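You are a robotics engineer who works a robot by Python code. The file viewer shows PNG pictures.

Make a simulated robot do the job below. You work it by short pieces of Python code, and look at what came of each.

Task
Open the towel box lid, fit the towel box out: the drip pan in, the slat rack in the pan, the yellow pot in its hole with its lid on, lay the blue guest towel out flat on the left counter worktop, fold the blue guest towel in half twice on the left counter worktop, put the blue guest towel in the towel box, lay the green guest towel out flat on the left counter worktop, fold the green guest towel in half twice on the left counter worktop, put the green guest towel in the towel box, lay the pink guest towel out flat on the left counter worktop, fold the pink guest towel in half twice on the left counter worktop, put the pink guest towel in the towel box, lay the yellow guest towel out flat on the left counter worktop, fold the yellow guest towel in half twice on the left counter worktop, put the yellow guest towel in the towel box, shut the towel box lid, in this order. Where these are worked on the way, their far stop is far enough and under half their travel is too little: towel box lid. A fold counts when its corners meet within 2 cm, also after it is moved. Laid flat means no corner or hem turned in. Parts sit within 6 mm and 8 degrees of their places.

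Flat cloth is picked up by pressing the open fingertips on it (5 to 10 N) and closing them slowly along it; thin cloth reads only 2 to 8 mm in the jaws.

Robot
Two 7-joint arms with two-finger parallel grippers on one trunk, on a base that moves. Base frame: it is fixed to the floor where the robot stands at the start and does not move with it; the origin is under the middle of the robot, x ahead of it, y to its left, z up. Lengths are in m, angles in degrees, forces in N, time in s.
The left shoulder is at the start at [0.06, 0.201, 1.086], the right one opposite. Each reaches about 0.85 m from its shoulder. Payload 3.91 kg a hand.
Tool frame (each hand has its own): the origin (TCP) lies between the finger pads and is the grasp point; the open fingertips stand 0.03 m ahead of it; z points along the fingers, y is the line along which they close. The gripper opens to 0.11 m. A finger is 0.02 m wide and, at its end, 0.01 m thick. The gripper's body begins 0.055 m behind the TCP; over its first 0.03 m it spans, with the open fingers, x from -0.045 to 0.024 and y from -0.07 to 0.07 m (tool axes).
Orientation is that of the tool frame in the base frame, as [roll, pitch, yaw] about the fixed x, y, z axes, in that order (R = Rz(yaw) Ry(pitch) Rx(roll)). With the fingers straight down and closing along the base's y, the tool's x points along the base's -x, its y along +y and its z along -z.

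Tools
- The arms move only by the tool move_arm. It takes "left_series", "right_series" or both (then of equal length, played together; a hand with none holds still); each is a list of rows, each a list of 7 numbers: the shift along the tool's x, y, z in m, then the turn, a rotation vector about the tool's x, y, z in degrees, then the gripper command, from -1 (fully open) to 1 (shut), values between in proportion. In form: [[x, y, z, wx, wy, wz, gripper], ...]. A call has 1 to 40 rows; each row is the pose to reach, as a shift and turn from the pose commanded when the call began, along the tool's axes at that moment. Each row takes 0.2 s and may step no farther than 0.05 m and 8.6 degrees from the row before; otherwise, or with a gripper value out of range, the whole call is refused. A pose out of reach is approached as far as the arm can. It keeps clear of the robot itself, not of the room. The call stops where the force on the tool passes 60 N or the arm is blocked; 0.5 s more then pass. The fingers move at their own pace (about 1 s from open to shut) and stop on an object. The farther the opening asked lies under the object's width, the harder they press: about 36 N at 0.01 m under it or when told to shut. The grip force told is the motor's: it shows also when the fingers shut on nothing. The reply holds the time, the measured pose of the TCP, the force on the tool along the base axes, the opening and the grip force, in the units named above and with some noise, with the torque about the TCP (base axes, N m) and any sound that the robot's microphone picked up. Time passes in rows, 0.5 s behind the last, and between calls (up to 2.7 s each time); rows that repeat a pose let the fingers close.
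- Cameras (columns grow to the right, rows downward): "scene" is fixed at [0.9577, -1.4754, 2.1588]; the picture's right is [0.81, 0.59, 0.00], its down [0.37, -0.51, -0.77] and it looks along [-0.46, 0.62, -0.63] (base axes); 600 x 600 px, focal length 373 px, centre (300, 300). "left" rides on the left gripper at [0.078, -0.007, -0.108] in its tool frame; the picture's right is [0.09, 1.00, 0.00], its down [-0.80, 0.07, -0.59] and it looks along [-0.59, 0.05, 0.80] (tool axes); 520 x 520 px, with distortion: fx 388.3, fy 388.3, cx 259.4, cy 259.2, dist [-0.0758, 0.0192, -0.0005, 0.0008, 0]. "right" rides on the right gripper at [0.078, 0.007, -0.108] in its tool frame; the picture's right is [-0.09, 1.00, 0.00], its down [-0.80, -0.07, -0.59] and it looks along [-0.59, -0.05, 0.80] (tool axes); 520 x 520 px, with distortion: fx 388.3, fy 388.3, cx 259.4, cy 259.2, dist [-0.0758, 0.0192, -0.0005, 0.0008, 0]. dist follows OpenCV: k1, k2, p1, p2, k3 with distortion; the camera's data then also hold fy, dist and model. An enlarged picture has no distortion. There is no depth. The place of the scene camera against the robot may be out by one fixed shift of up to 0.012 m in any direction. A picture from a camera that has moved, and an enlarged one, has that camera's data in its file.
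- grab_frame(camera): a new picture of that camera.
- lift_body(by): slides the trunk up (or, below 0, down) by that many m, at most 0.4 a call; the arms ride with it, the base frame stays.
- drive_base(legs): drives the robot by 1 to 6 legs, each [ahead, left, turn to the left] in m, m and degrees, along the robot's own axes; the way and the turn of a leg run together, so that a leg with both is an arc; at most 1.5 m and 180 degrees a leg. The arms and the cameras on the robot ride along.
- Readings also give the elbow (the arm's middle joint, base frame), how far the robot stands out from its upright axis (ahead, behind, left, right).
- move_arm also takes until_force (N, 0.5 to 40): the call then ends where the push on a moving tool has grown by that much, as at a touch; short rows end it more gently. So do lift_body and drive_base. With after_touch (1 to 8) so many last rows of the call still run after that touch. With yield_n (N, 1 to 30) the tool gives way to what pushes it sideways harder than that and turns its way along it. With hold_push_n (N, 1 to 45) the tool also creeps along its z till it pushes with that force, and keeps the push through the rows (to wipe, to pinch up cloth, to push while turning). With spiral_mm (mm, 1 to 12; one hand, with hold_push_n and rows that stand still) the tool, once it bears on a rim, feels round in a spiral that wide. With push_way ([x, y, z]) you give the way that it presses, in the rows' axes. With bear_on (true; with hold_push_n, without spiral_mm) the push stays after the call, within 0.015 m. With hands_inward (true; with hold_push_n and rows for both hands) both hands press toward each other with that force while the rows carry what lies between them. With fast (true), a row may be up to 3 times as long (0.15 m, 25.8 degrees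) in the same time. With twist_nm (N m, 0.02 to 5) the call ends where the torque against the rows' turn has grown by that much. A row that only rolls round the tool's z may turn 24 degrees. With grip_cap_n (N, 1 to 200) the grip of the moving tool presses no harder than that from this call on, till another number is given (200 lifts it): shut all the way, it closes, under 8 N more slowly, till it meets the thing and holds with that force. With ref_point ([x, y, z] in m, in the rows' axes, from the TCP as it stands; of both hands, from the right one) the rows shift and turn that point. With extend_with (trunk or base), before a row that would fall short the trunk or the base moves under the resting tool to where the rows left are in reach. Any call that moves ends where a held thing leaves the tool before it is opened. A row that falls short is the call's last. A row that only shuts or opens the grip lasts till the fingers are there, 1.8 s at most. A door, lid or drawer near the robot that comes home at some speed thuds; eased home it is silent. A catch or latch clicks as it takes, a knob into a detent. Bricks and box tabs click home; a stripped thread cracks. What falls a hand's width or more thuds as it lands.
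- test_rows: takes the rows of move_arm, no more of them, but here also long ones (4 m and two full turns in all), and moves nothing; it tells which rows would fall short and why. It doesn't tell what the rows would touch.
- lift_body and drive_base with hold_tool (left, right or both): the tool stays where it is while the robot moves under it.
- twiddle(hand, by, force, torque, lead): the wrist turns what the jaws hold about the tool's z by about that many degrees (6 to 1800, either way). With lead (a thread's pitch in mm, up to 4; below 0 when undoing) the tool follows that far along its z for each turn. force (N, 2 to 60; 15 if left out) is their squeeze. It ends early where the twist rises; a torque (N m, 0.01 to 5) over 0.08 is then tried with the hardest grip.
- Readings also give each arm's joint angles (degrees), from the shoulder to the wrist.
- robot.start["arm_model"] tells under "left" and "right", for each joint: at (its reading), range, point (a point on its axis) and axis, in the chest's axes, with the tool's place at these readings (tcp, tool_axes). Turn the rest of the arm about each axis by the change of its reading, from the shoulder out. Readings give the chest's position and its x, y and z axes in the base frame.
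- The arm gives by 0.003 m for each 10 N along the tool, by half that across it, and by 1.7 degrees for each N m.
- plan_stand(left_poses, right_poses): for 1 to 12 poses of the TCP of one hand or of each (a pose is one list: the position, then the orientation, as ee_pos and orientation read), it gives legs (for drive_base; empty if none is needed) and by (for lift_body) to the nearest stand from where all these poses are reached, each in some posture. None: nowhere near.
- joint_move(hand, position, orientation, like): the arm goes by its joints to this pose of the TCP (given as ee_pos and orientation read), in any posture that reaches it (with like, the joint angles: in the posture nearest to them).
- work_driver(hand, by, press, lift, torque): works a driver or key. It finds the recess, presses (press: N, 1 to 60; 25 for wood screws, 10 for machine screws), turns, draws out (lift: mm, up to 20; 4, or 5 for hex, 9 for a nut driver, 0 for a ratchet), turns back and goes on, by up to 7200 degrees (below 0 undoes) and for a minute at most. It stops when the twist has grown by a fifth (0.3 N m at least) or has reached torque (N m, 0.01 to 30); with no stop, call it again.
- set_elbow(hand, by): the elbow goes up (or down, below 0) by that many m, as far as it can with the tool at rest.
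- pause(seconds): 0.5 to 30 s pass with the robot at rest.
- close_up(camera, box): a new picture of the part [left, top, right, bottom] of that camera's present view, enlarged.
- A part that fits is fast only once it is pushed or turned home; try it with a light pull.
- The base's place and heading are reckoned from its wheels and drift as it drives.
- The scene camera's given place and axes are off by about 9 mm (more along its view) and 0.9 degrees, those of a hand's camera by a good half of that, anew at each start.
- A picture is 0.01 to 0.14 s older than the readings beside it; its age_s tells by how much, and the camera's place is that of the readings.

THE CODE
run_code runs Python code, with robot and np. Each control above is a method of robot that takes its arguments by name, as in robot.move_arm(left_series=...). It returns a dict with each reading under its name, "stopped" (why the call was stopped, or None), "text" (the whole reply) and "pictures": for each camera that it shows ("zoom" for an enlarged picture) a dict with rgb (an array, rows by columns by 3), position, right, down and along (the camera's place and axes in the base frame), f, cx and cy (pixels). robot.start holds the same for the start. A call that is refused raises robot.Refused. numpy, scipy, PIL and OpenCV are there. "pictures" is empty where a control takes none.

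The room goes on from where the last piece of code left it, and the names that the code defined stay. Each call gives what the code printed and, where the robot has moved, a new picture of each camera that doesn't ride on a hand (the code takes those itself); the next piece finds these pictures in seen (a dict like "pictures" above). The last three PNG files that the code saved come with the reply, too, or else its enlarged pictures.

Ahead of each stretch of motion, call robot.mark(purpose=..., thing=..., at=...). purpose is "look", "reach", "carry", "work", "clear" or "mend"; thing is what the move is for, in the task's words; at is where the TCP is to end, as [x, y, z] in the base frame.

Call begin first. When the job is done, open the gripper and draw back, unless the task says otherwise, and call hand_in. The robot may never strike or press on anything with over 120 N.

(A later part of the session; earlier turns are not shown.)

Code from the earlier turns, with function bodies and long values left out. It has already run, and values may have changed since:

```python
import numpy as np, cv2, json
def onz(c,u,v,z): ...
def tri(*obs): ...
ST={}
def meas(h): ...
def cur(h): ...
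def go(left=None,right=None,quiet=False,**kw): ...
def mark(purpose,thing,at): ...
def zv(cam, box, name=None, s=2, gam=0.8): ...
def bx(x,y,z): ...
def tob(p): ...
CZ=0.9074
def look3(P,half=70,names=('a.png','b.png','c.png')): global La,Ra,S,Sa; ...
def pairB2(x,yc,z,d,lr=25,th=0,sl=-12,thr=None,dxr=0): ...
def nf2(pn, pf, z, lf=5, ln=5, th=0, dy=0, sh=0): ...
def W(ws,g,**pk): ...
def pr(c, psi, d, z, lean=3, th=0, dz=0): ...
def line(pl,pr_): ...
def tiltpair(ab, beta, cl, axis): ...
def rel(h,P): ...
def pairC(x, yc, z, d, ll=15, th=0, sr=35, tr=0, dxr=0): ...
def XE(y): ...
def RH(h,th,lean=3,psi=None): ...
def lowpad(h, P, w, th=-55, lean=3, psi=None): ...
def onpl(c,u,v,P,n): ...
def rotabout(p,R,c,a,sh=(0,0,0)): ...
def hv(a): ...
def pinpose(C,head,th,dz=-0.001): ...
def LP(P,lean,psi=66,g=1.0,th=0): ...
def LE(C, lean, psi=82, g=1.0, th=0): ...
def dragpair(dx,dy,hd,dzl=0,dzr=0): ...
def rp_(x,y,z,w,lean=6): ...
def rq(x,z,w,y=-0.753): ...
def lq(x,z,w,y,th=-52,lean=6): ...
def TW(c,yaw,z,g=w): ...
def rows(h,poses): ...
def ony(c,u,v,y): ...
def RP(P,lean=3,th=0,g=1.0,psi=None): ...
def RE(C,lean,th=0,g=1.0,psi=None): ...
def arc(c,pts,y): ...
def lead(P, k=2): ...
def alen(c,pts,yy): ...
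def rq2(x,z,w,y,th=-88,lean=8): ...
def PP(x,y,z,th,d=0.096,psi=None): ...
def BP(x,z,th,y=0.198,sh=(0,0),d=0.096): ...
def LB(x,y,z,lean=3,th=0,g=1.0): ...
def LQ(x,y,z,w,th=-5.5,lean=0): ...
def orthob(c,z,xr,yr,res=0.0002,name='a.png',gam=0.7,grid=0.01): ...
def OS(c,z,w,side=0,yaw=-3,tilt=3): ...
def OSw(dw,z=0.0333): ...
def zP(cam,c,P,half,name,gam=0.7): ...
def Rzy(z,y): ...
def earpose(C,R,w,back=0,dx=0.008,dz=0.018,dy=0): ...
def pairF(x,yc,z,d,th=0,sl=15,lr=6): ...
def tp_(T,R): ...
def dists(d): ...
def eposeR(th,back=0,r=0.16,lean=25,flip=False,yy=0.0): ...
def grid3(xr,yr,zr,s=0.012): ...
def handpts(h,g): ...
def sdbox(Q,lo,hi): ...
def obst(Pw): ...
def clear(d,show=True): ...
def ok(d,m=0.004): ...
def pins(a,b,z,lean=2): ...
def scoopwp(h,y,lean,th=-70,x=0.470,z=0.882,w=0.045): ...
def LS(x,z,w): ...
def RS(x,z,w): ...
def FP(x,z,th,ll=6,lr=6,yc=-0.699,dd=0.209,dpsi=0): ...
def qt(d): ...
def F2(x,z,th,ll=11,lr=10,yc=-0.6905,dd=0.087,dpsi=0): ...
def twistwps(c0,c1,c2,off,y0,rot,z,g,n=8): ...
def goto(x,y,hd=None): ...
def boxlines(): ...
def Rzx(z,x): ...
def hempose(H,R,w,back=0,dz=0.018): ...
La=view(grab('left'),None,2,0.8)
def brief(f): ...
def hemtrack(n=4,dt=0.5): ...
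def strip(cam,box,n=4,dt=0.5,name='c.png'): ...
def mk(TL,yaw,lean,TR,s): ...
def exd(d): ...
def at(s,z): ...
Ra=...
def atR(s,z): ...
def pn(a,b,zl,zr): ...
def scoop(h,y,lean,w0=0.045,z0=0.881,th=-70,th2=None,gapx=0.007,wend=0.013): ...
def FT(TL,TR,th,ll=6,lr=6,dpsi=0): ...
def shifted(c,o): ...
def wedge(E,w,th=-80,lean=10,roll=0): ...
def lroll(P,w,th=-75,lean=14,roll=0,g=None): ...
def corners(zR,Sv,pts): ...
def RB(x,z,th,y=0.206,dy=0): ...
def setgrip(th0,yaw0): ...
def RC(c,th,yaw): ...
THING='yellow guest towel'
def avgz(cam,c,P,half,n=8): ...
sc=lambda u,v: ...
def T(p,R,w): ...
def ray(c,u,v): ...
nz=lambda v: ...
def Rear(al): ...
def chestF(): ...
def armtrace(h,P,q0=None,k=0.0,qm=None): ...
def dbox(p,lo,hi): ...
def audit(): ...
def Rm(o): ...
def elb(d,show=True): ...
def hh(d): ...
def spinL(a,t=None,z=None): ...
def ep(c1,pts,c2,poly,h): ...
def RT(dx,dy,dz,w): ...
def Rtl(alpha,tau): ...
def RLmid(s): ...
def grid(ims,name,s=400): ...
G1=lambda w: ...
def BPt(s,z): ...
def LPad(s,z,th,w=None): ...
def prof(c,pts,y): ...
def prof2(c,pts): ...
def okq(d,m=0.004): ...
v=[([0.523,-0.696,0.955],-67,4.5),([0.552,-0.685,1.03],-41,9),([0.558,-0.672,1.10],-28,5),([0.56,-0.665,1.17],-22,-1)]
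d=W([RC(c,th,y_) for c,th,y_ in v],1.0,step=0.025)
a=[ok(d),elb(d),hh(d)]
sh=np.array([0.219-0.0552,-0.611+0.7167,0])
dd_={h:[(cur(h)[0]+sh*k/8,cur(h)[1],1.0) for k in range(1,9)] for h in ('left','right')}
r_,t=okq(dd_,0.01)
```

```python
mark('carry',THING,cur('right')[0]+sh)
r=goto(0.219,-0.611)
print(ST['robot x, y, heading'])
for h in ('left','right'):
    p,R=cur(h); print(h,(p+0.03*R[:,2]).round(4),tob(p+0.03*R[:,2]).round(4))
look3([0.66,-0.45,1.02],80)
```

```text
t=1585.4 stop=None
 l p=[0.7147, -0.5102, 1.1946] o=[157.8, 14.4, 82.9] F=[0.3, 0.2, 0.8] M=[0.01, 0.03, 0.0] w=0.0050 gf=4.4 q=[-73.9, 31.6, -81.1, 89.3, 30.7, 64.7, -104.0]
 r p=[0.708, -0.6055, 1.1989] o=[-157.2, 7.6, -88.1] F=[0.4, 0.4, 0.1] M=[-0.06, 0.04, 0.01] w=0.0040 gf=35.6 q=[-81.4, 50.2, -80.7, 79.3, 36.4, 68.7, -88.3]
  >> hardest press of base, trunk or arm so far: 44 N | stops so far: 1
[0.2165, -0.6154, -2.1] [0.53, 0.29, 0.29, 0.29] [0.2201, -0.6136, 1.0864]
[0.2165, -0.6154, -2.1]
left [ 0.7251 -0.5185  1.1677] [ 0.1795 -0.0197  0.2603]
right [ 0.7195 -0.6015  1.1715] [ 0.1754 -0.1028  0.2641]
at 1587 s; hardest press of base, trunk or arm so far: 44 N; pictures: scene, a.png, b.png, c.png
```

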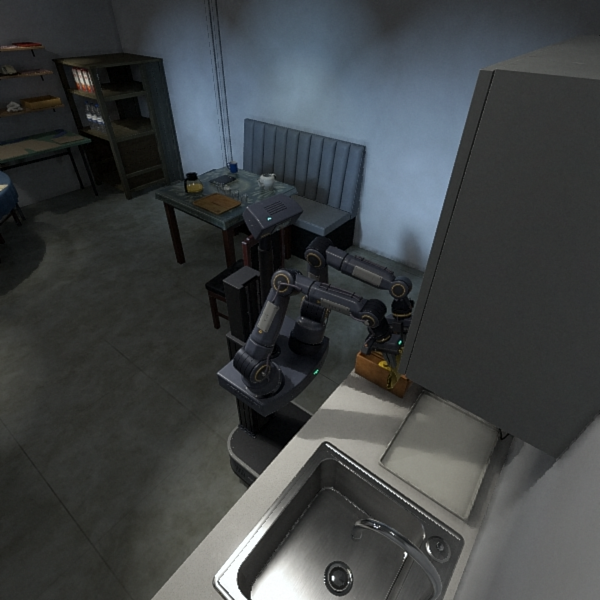

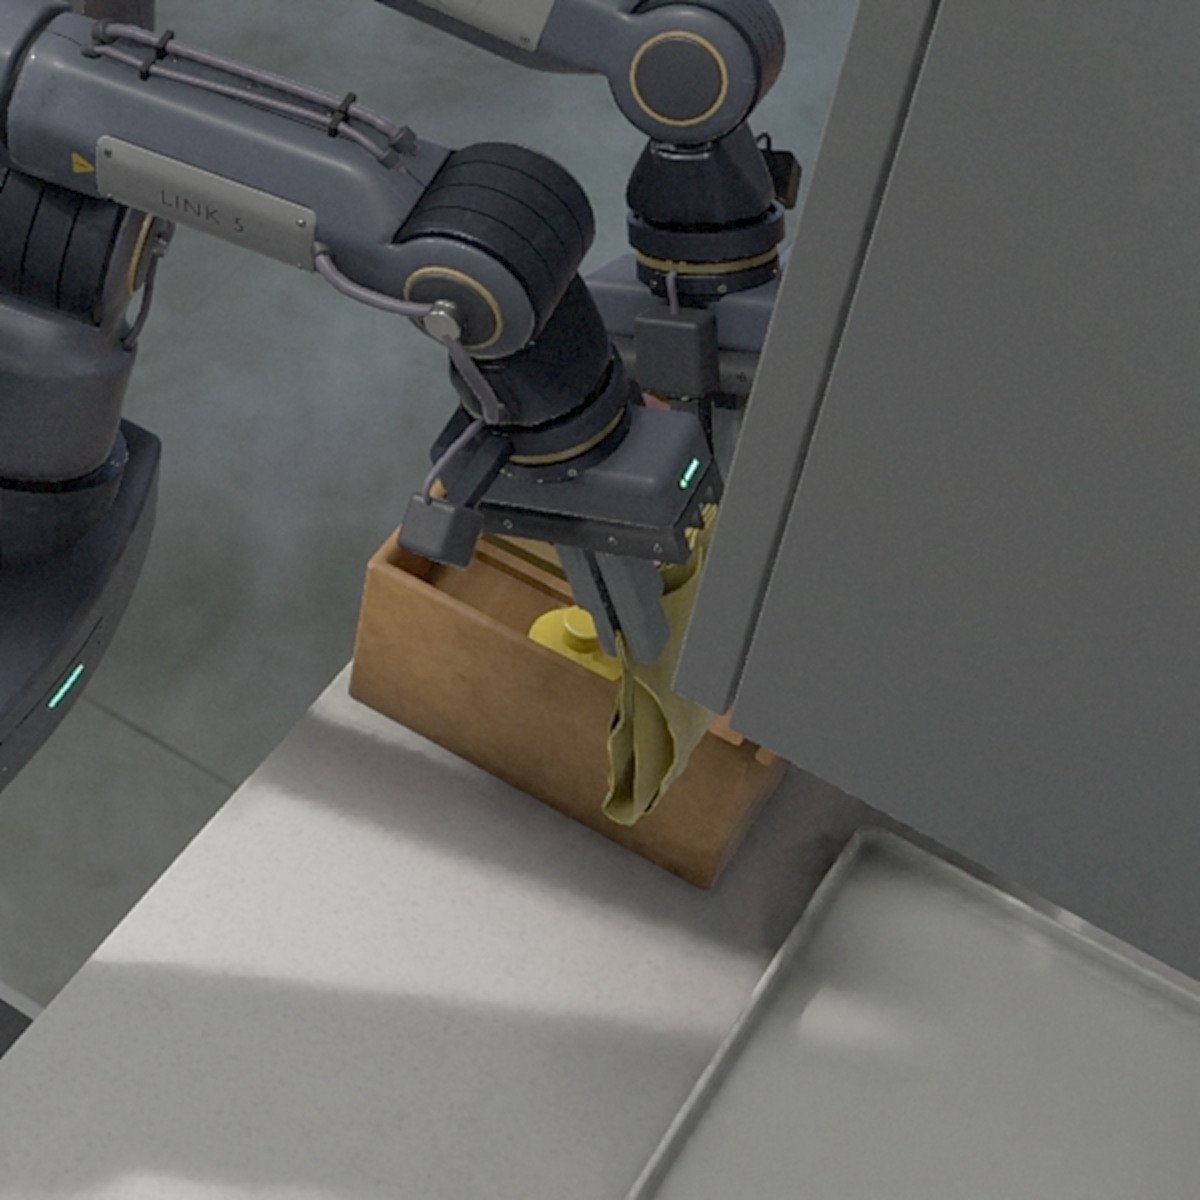

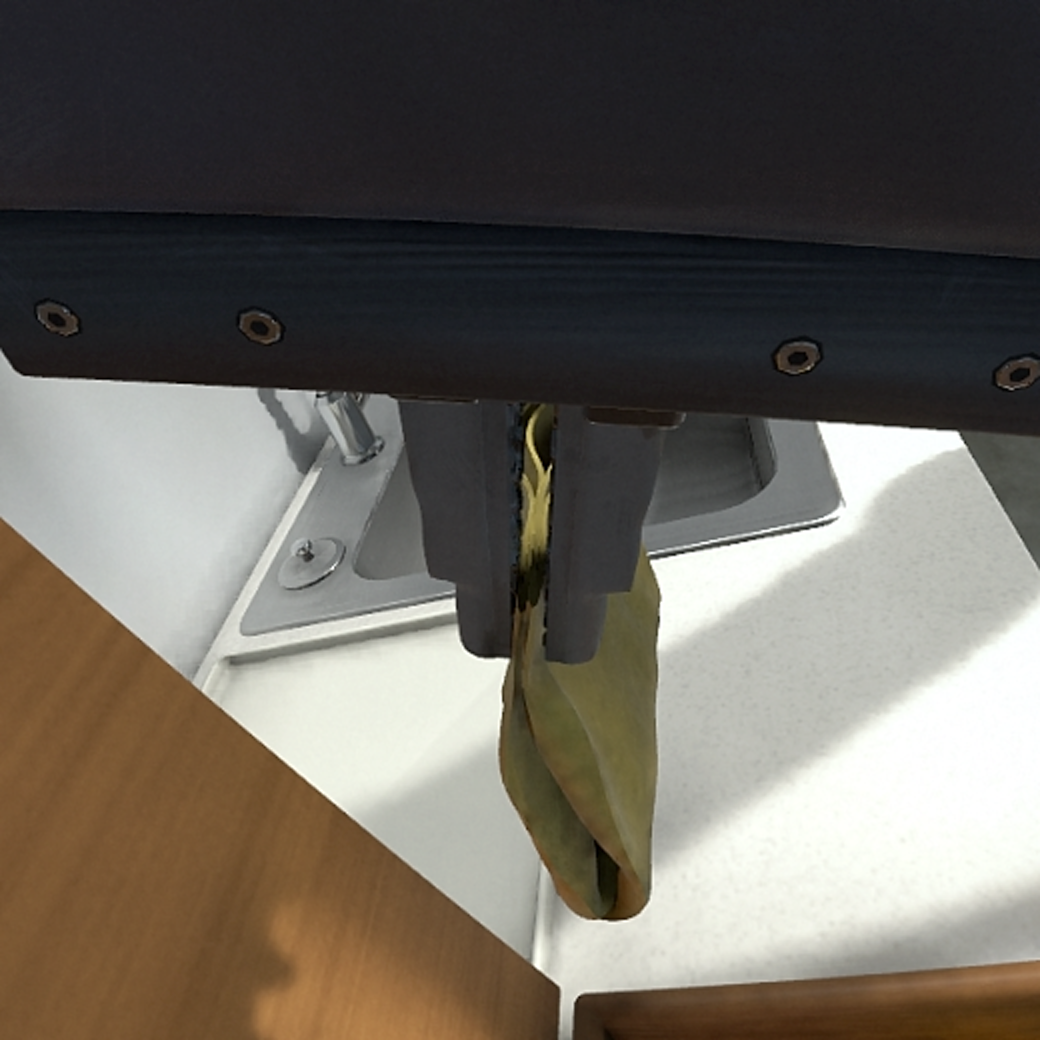

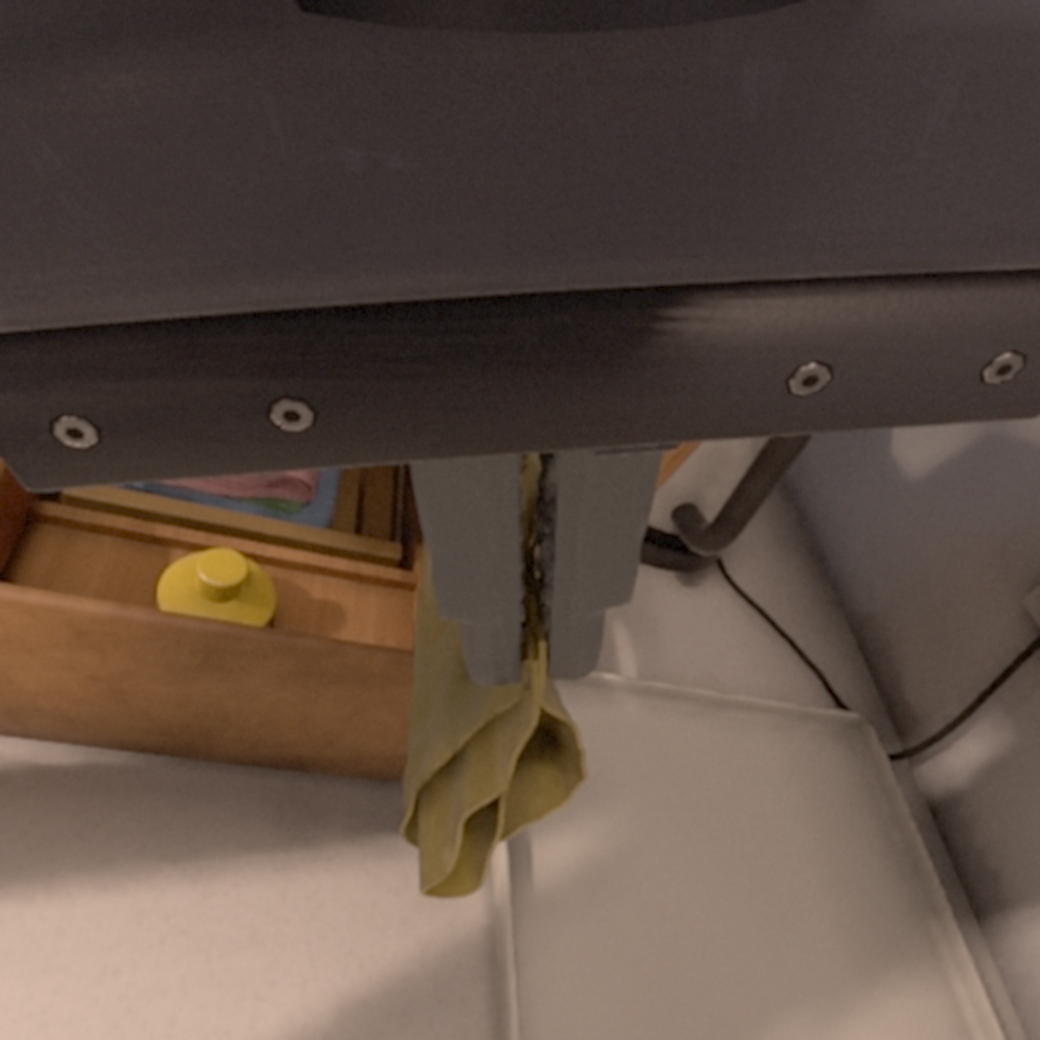

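```python
zt=CZ+0.11
print('R rim',[tob(onz(Ra,u,v,zt)).round(4) for u,v in [(2,586),(200,613),(410,649)]])
print('R base',[tob(onz(Ra,u,v,CZ)).round(4) for u,v in [(2,735),(200,758),(400,779)]])
print('L rim',[tob(onz(La,u,v,zt)).round(4) for u,v in [(575,996),(800,979),(1038,961)]])
print('knob',tob(onz(Ra,222,566,CZ+0.075)).round(4))
YC=0.2035
ws=[RB(0.158,0.256,-20,y=0.09),RB(0.150,0.240,-18,y=YC),RB(0.150,0.188,-20,y=YC)]
d=W(ws,1.0,step=0.03)
a=[ok(d),elb(d),hh(d)]; print(a,len(d['left']))
print([(tob(p+0.03*R[:,2]).round(3).tolist()) for p,R,g_ in d['right']])
```

```text
R rim [array([0.0301, 0.0057, 0.11  ]), array([0.1034, 0.0081, 0.11  ]), array([0.1925, 0.0062, 0.11  ])]
R base [array([0.0237, 0.0018, 0.    ]), array([0.1143, 0.0015, 0.    ]), array([0.2178, 0.0013, 0.    ])]
L rim [array([ 0.2161, -0.0051,  0.11  ]), array([ 0.1462, -0.0052,  0.11  ]), array([ 0.0814, -0.0042,  0.11  ])]
knob [0.1067 0.0646 0.075 ]
clearance mm: all over 25
every row is in reach
left arm clear 102 mm (lid, row 11) q end [  -9.   12.  -39.   88.   15.   64. -129.] elbow [array([ 0.4 , -0.37,  1.4 ]), array([ 0.36, -0.31,  1.4 ])]
right arm clear 115 mm (lid, row 11) q end [-67.  67. -29.  41.   4.  72. -42.] elbow [array([ 0.36, -0.55,  1.27]), array([ 0.4 , -0.6 ,  1.31])]
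hands apart 29 mm (row 0)
[True, np.True_, np.True_] 12
[[0.173, -0.085, 0.263], [0.169, -0.055, 0.262], [0.166, -0.026, 0.261], [0.162, 0.004, 0.26], [0.158, 0.033, 0.258], [0.155, 0.063, 0.255], [0.153, 0.093, 0.252], [0.151, 0.122, 0.247], [0.149, 0.146, 0.24], [0.148, 0.161, 0.222], [0.148, 0.162, 0.2], [0.148, 0.162, 0.19]]
at 1587 s; hardest press of base, trunk or arm so far: 44 N; pictures: scene
```

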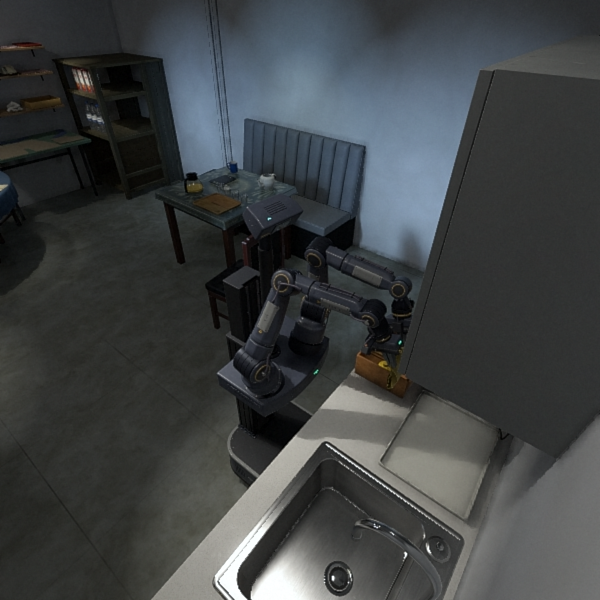

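```python
YC=0.207
ws=[RB(0.156,0.256,-20,y=0.09),RB(0.146,0.240,-18,y=YC),RB(0.145,0.186,-20,y=YC)]
d=W(ws,1.0,step=0.03)
a=[ok(d),elb(d),hh(d)]; print(a,len(d['left']))
if all(a):
    mark('carry',THING,d['right'][-1][0])
    r=go(**d)
    look3(bx(0.08,0.18,0.08),40)
```

```text
clearance mm: all over 25
every row is in reach
left arm clear 106 mm (lid, row 12) q end [  -7.   11.  -38.   89.   14.   64. -129.] elbow [array([ 0.39, -0.37,  1.4 ]), array([ 0.35, -0.31,  1.4 ])]
right arm clear 118 mm (lid, row 12) q end [-67.  67. -27.  41.   2.  71. -40.] elbow [array([ 0.36, -0.54,  1.26]), array([ 0.4 , -0.6 ,  1.31])]
hands apart 29 mm (row 0)
[True, np.True_, np.True_] 13
t=1590.3 stop=None
 l p=[0.6868, -0.2413, 1.1193] o=[160.1, 14.7, 83.3] F=[0.2, 0.0, 0.9] M=[0.02, 0.04, 0.02] w=0.0050 gf=5.6 q=[-31.7, 20.4, -73.8, 89.5, 30.3, 68.8, -140.8]
 r p=[0.6806, -0.3364, 1.1232] o=[-159.3, 7.9, -88.5] F=[0.5, 0.2, -0.2] M=[-0.03, 0.03, 0.02] w=0.0040 gf=36.0 q=[-77.0, 77.0, -69.2, 42.3, 44.8, 76.9, -54.6]
  >> left joints allow a turn about the tool's z of: [40.0, -70.0] | right joints allow a turn about the tool's z of: [230.0, -130.0] | hardest press of base, trunk or arm so far: 44 N | stops so far: 1
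at 1590 s; hardest press of base, trunk or arm so far: 44 N; pictures: scene, a.png, b.png, c.png
```

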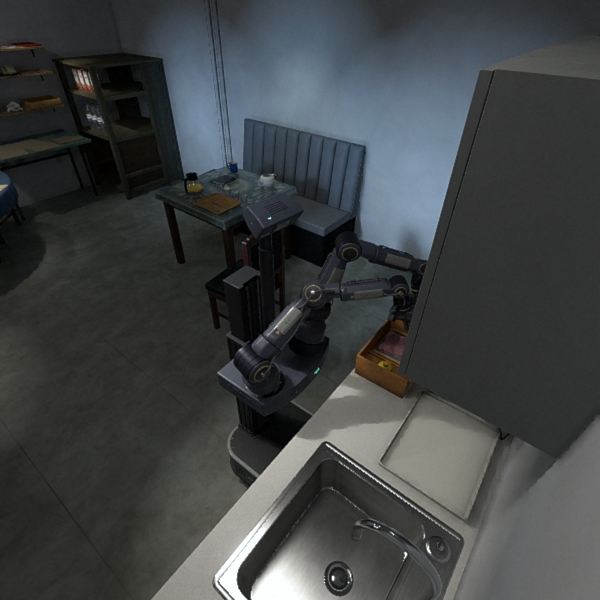

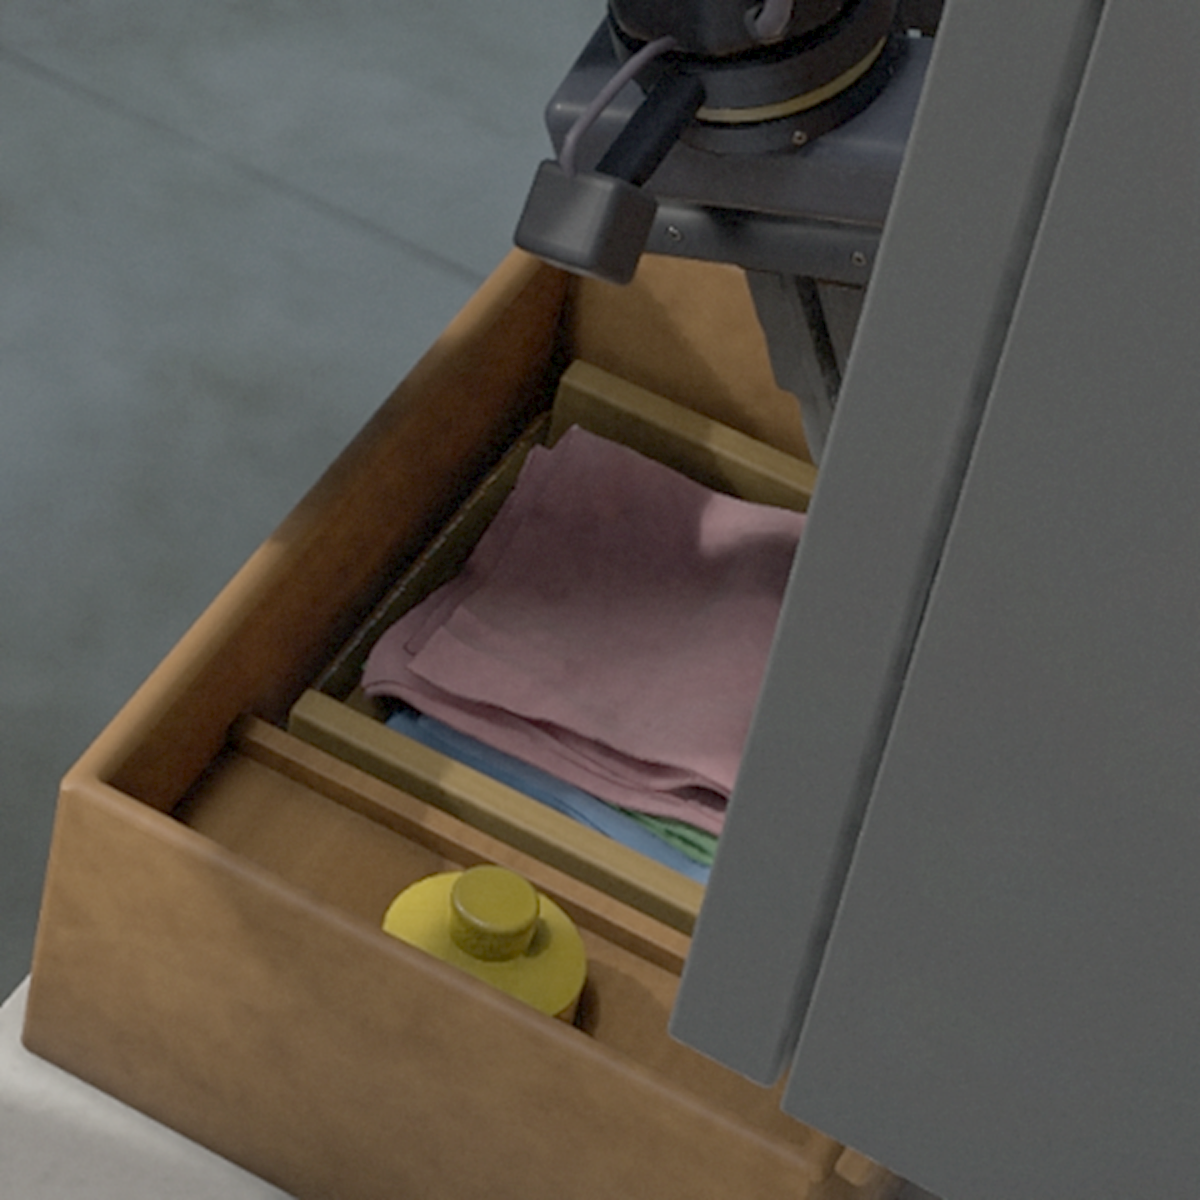

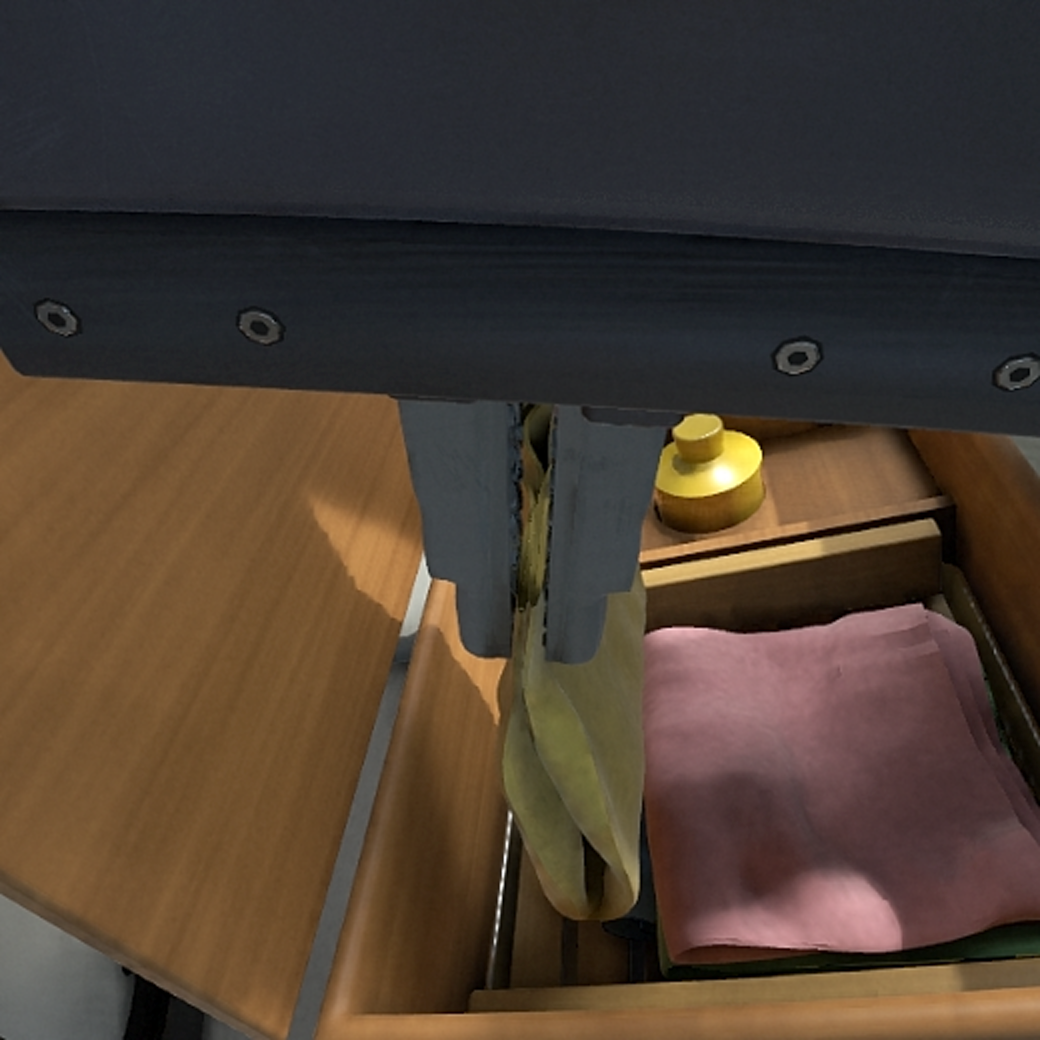

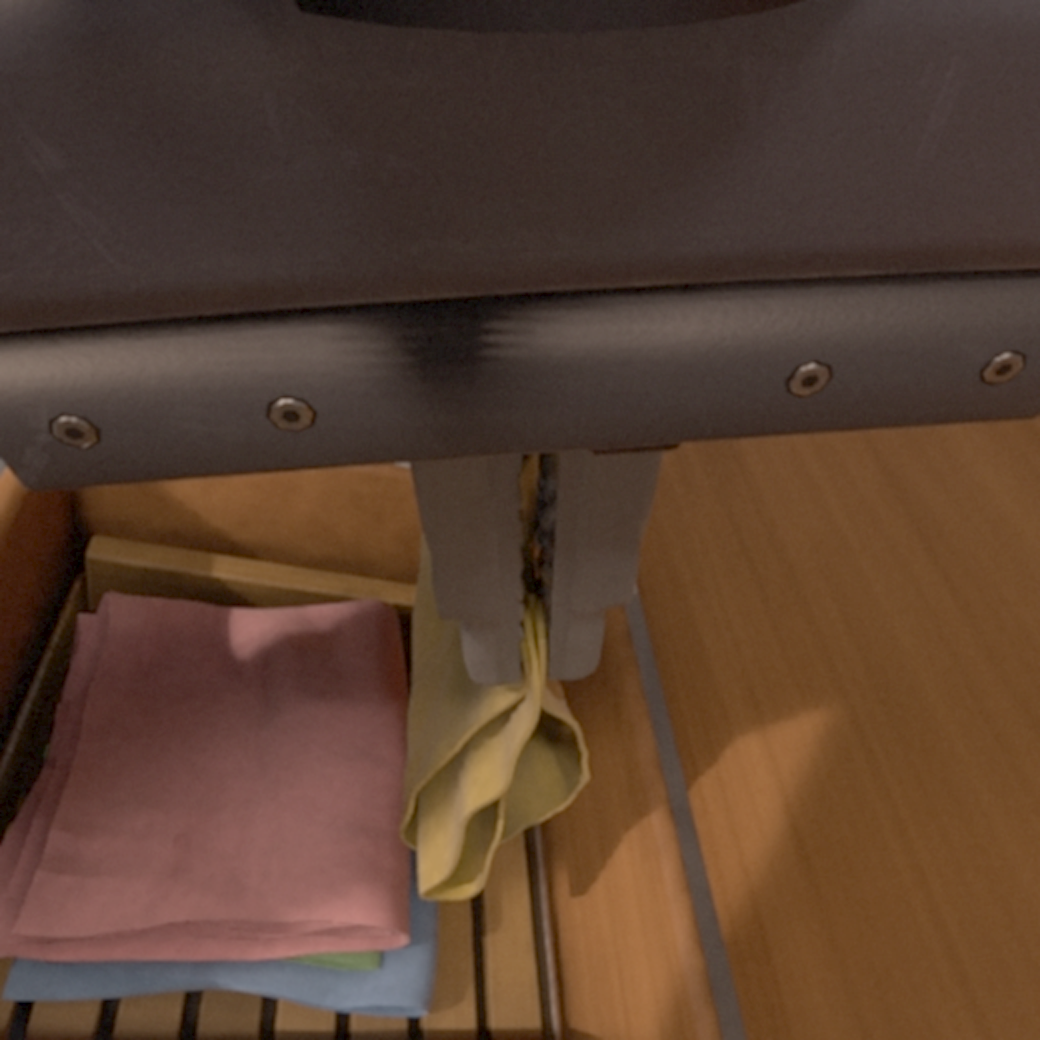

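```python
P1=tri((La,922,603),(Ra,16,936)); print('pink top corner',tob(P1[0]).round(4),P1[1])
P2=tri((La,645,634),(Ra,408,938)); print('pink fold K',tob(P2[0]).round(4),P2[1])
P3=tri((La,680,958),(Ra,392,603)); print('pink fold F',tob(P3[0]).round(4),P3[1])
def onby(c,u,v,y):
    n=bx(0,1,0)-bx(0,0,0); return tob(onpl(c,u,v,bx(0,y,0),n)).round(4)
for y in (0.142,0.148): print('K nose',y,[onby(Ra,u,v,y) for u,v in [(420,893),(450,897),(480,888),(403,832)]])
for y in (0.262,0.268): print('F nose',y,[onby(La,u,v,y) for u,v in [(560,912),(600,920),(636,900)]])
for h in ('left','right'):
    p,R=meas(h); print(h,tob(p+0.03*R[:,2]).round(4))
```

```text
pink top corner [0.039  0.145  0.0596] [0.0011, 0.0011]
pink fold K [0.1437 0.1446 0.0681] [0.0018, 0.0018]
pink fold F [0.1382 0.2693 0.07  ] [0.0006, 0.0006]
K nose 0.142 [array([0.1382, 0.142 , 0.1121]), array([0.1466, 0.142 , 0.1099]), array([0.1526, 0.142 , 0.1167]), array([0.1255, 0.142 , 0.1476])]
K nose 0.148 [array([0.1424, 0.148 , 0.0954]), array([0.1516, 0.148 , 0.093 ]), array([0.1581, 0.148 , 0.1004]), array([0.1287, 0.148 , 0.134 ])]
F nose 0.262 [array([0.1671, 0.262 , 0.0867]), array([0.1574, 0.262 , 0.0802]), array([0.1452, 0.262 , 0.09  ])]
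F nose 0.268 [array([0.1634, 0.268 , 0.099 ]), array([0.1543, 0.268 , 0.093 ]), array([0.1428, 0.268 , 0.1022])]
left [0.1459 0.2486 0.1846]
right [0.1423 0.1658 0.188 ]
at 1590 s; hardest press of base, trunk or arm so far: 44 N; pictures: none, as the robot has not moved
```

```python
YC=0.205
ws=[RB(x,z,th,y=YC) for x,z,th in [(0.143,0.166,-21),(0.128,0.146,-25),(0.105,0.126,-30),(0.082,0.106,-35),(0.066,0.092,-40)]]
d=W(ws,1.0,step=0.014)
a=[ok(d),elb(d),hh(d)]; print(a,len(d['left']))
if all(a):
    mark('carry',THING,d['right'][-1][0])
    r=go(**d)
    look3(bx(0.08,0.18,0.08),30)
```

```text
clearance mm: l body-box 18 (row 10), l fingers-box 18 (row 11), r fingers-box 15 (row 11)
every row is in reach
left arm clear 105 mm (lid, row 0) q end [  11.    2.  -36.  123.   48.   37. -172.] elbow [array([ 0.3 , -0.3 ,  1.41]), array([ 0.3, -0.3,  1.4])]
right arm clear 117 mm (lid, row 0) q end [-94.  69. -42.  80.  -3.  35. -22.] elbow [array([ 0.19, -0.52,  1.22]), array([ 0.26, -0.56,  1.31])]
hands apart 30 mm (row 11)
[True, np.True_, np.True_] 12
t=1594.7 stop=None
 l p=[0.5992, -0.2419, 1.0209] o=[139.4, 11.9, 78.6] F=[0.5, 0.3, 0.8] M=[-0.01, 0.12, -0.02] w=0.0050 gf=4.8 q=[-51.9, -7.0, -94.1, 123.3, 35.5, 32.0, -172.5]
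 r p=[0.5921, -0.337, 1.0232] o=[-139.3, 6.4, -85.8] F=[0.5, 0.2, -0.1] M=[-0.01, 0.11, -0.01] w=0.0040 gf=36.3 q=[-91.2, 66.4, -36.3, 80.2, -13.1, 35.5, -14.7]
  >> left joints allow a turn about the tool's z of: [90.0, -350.0] | right joints allow a turn about the tool's z of: [0.0, -190.0] | hardest press of base, trunk or arm so far: 44 N | stops so far: 1
at 1595 s; hardest press of base, trunk or arm so far: 44 N; pictures: scene, a.png, b.png, c.png
```

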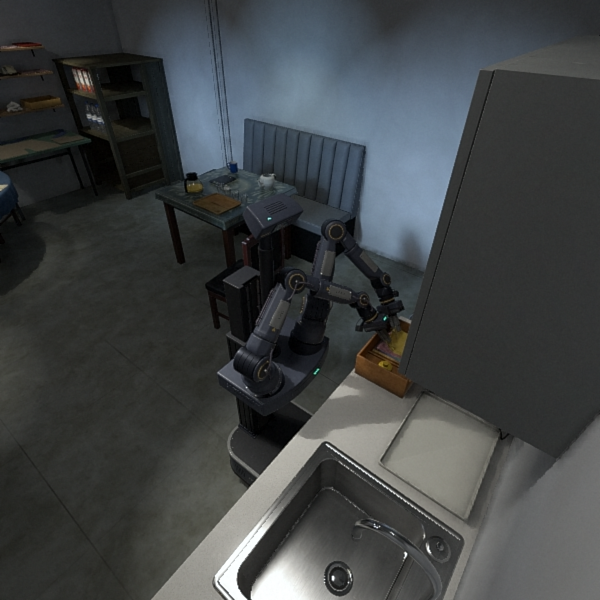

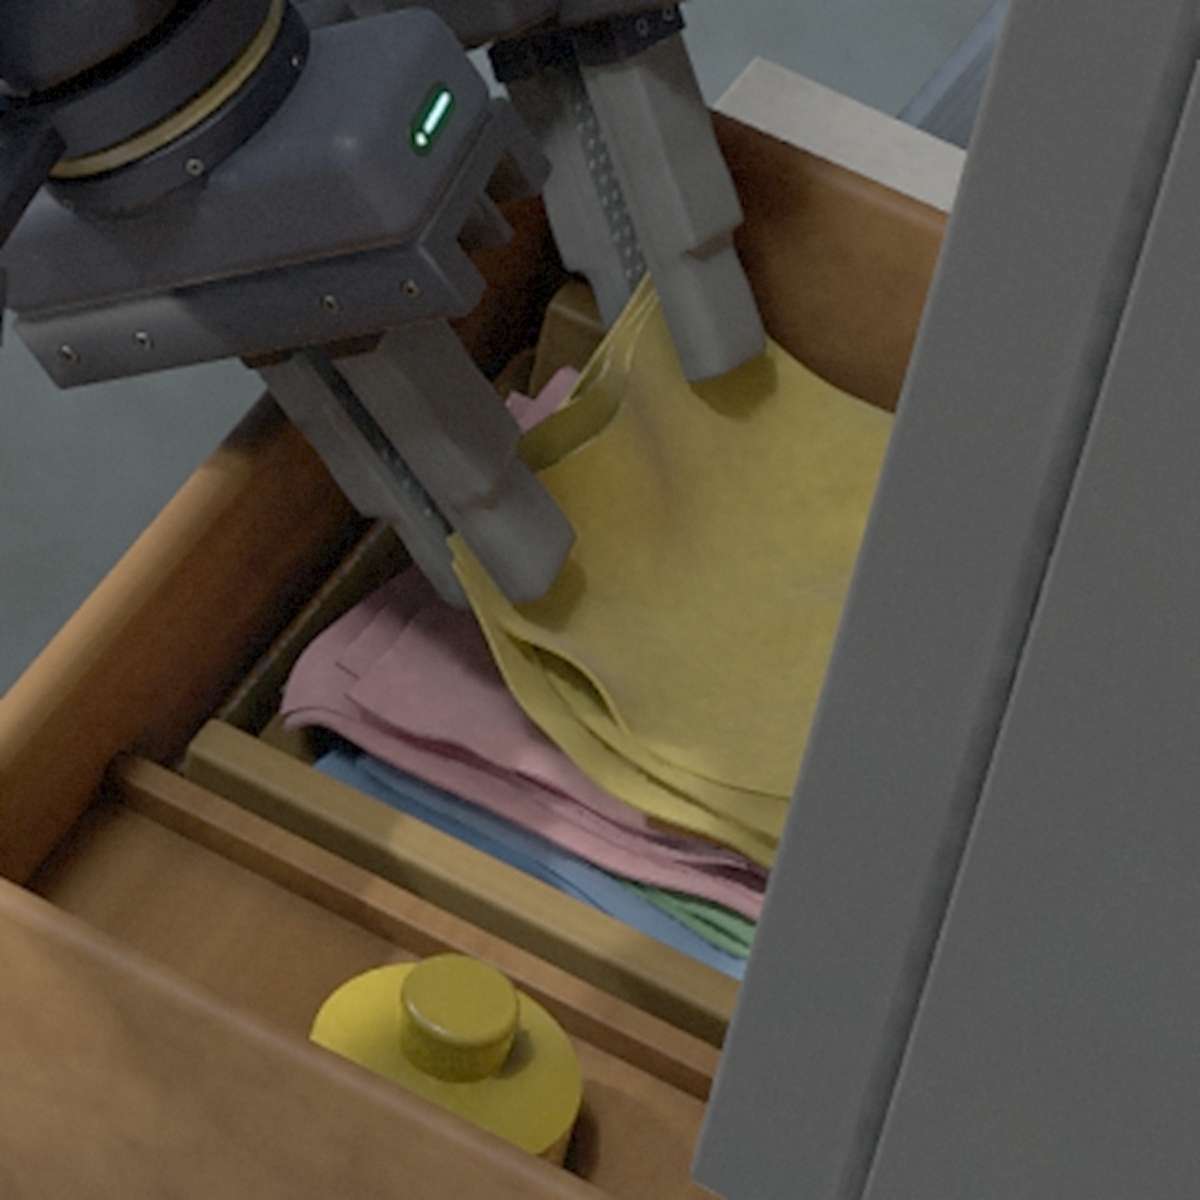

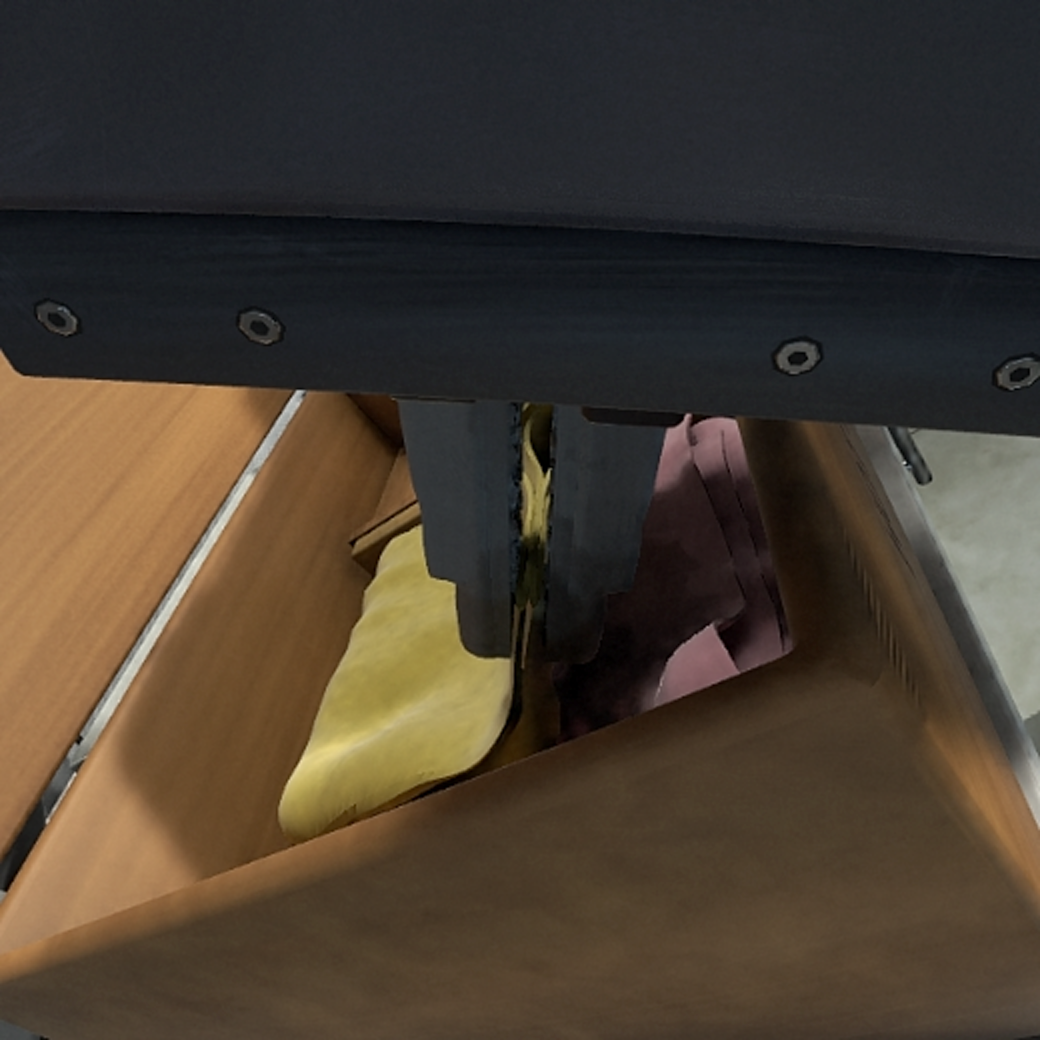

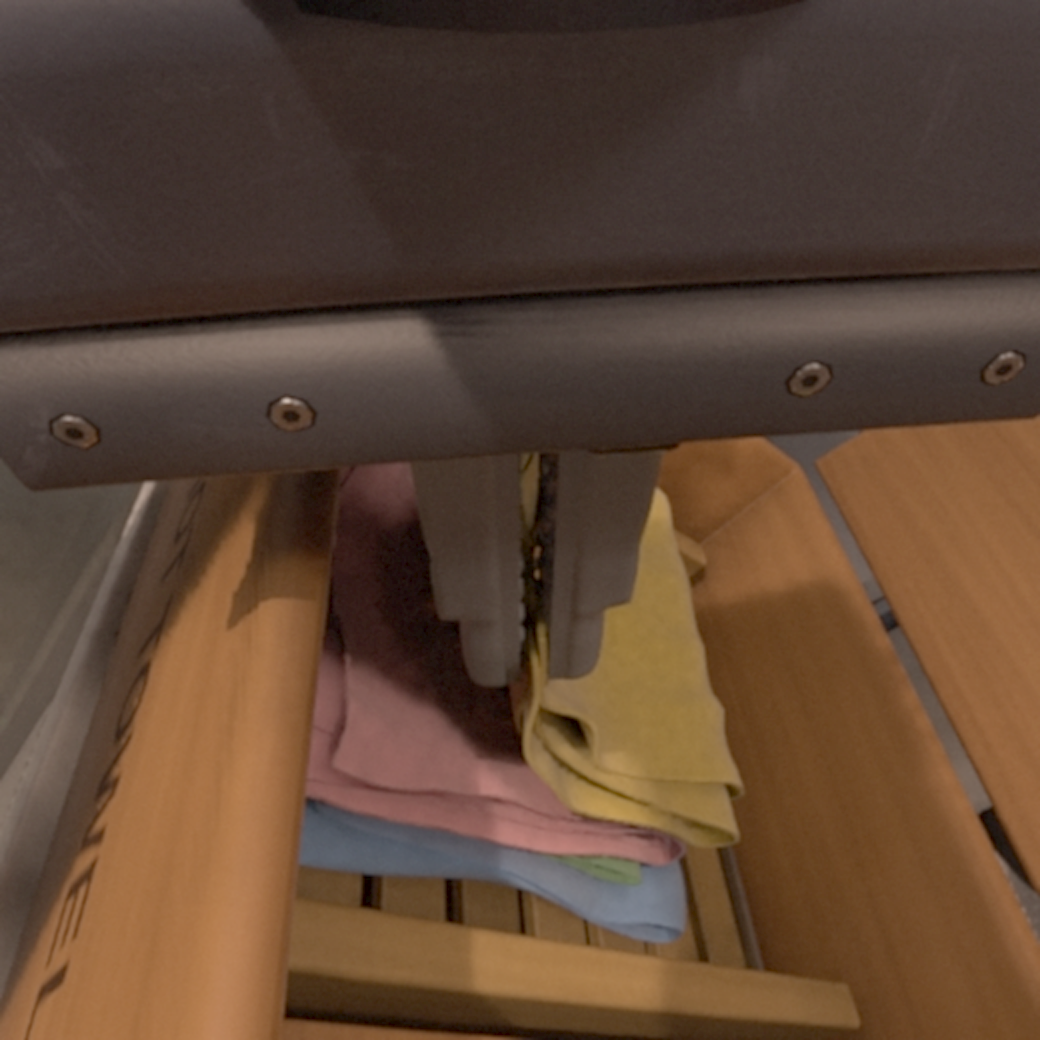

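```python
for y in (0.146,0.150):
    P=np.array([onby(Ra,u,v,y) for u,v in [(533,658),(531,700),(527,735),(538,772),(575,810),(640,826),(700,846),(738,840)]])
    print(y,P[:,[0,2]].round(4).tolist(),np.cumsum(np.linalg.norm(np.diff(P,axis=0),axis=1)).round(4))
print('pink top corner',[onby(Ra,333,768,y) for y in (0.143,0.145,0.147)])
print('pink top edge',[onby(Ra,u,v,0.146) for u,v in [(400,788),(480,800),(560,815)]])
for h in ('left','right'):
    p,R=meas(h); print(h,tob(p+0.03*R[:,2]).round(4))
zv('right',[300,600,620,920],'a.png',2,0.6)
```

```text
0.146 [[0.049, 0.1079], [0.0575, 0.0973], [0.0651, 0.087], [0.0773, 0.076], [0.0976, 0.0657], [0.119, 0.0664], [0.1443, 0.0647], [0.1513, 0.0722]] [0.0136 0.0264 0.0428 0.0656 0.087  0.1123 0.1226]
0.15 [[0.0531, 0.1038], [0.062, 0.0926], [0.07, 0.0817], [0.0829, 0.0702], [0.1042, 0.0593], [0.1267, 0.0601], [0.1533, 0.0582], [0.1607, 0.0661]] [0.0143 0.0278 0.0451 0.069  0.0915 0.1182 0.129 ]
pink top corner [array([0.0365, 0.143 , 0.0616]), array([0.0383, 0.145 , 0.0581]), array([0.0401, 0.147 , 0.0547])]
pink top edge [array([0.0557, 0.146 , 0.0557]), array([0.0744, 0.146 , 0.0593]), array([0.0962, 0.146 , 0.062 ])]
left [0.0672 0.2464 0.0912]
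right [0.0627 0.1637 0.0932]
at 1595 s; hardest press of base, trunk or arm so far: 44 N; pictures: a.png
```

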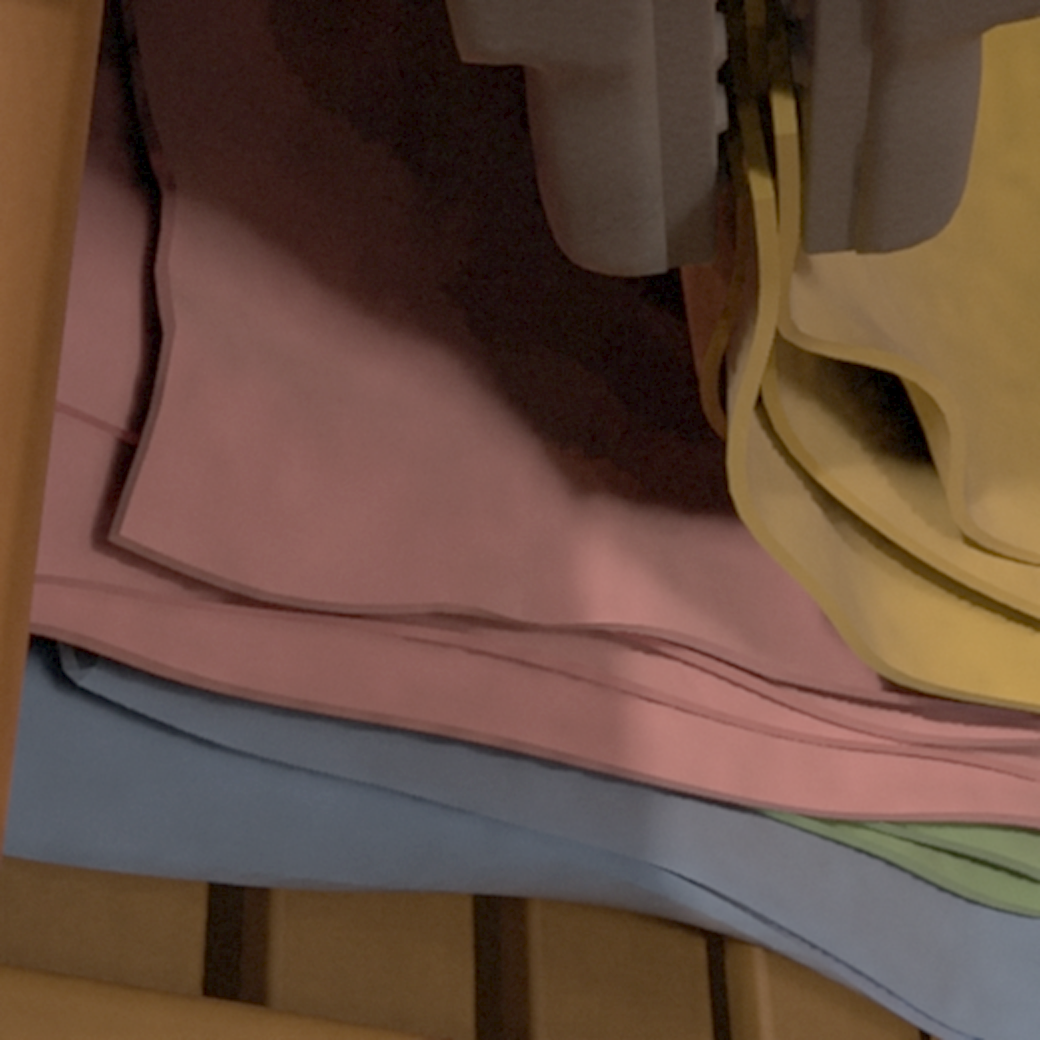

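```python
YC=0.2035
ws=[RB(x,z,th,y=YC) for x,z,th in [(0.088,0.116,-35),(0.120,0.155,-27),(0.150,0.180,-22),(0.158,0.174,-22),(0.155,0.160,-23),(0.139,0.143,-26),(0.114,0.125,-31),(0.091,0.106,-36),(0.075,0.092,-41)]]
d=W(ws,1.0,step=0.016,rnd=0.012)
a=[ok(d),elb(d),hh(d)]; print(a,len(d['left']))
print([(tob(p+0.03*R[:,2])[[0,2]].round(3).tolist()) for p,R,g_ in d['right']])
```

```text
clearance mm: l body-box 11 (row 18), l fingers-box 24 (row 18), r body-box 20 (row 18), r fingers-box 21 (row 18)
every row is in reach
left arm clear 96 mm (lid, row 9) q end [ -61.  -41.  -80.  123.  -44.   33. -101.] elbow [array([ 0.23, -0.21,  1.35]), array([ 0.19, -0.14,  1.26])]
right arm clear 108 mm (lid, row 9) q end [-82.  63. -23.  80. -35.  38.  -1.] elbow [array([ 0.28, -0.57,  1.32]), array([ 0.32, -0.59,  1.33])]
hands apart 30 mm (row 9)
[True, np.True_, np.True_] 19
[[0.07, 0.099], [0.079, 0.11], [0.089, 0.121], [0.098, 0.131], [0.107, 0.142], [0.116, 0.153], [0.126, 0.163], [0.137, 0.172], [0.147, 0.179], [0.155, 0.17], [0.149, 0.157], [0.139, 0.147], [0.128, 0.138], [0.117, 0.13], [0.106, 0.121], [0.095, 0.112], [0.084, 0.103], [0.076, 0.096], [0.073, 0.093]]
at 1595 s; hardest press of base, trunk or arm so far: 44 N; pictures: scene
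```

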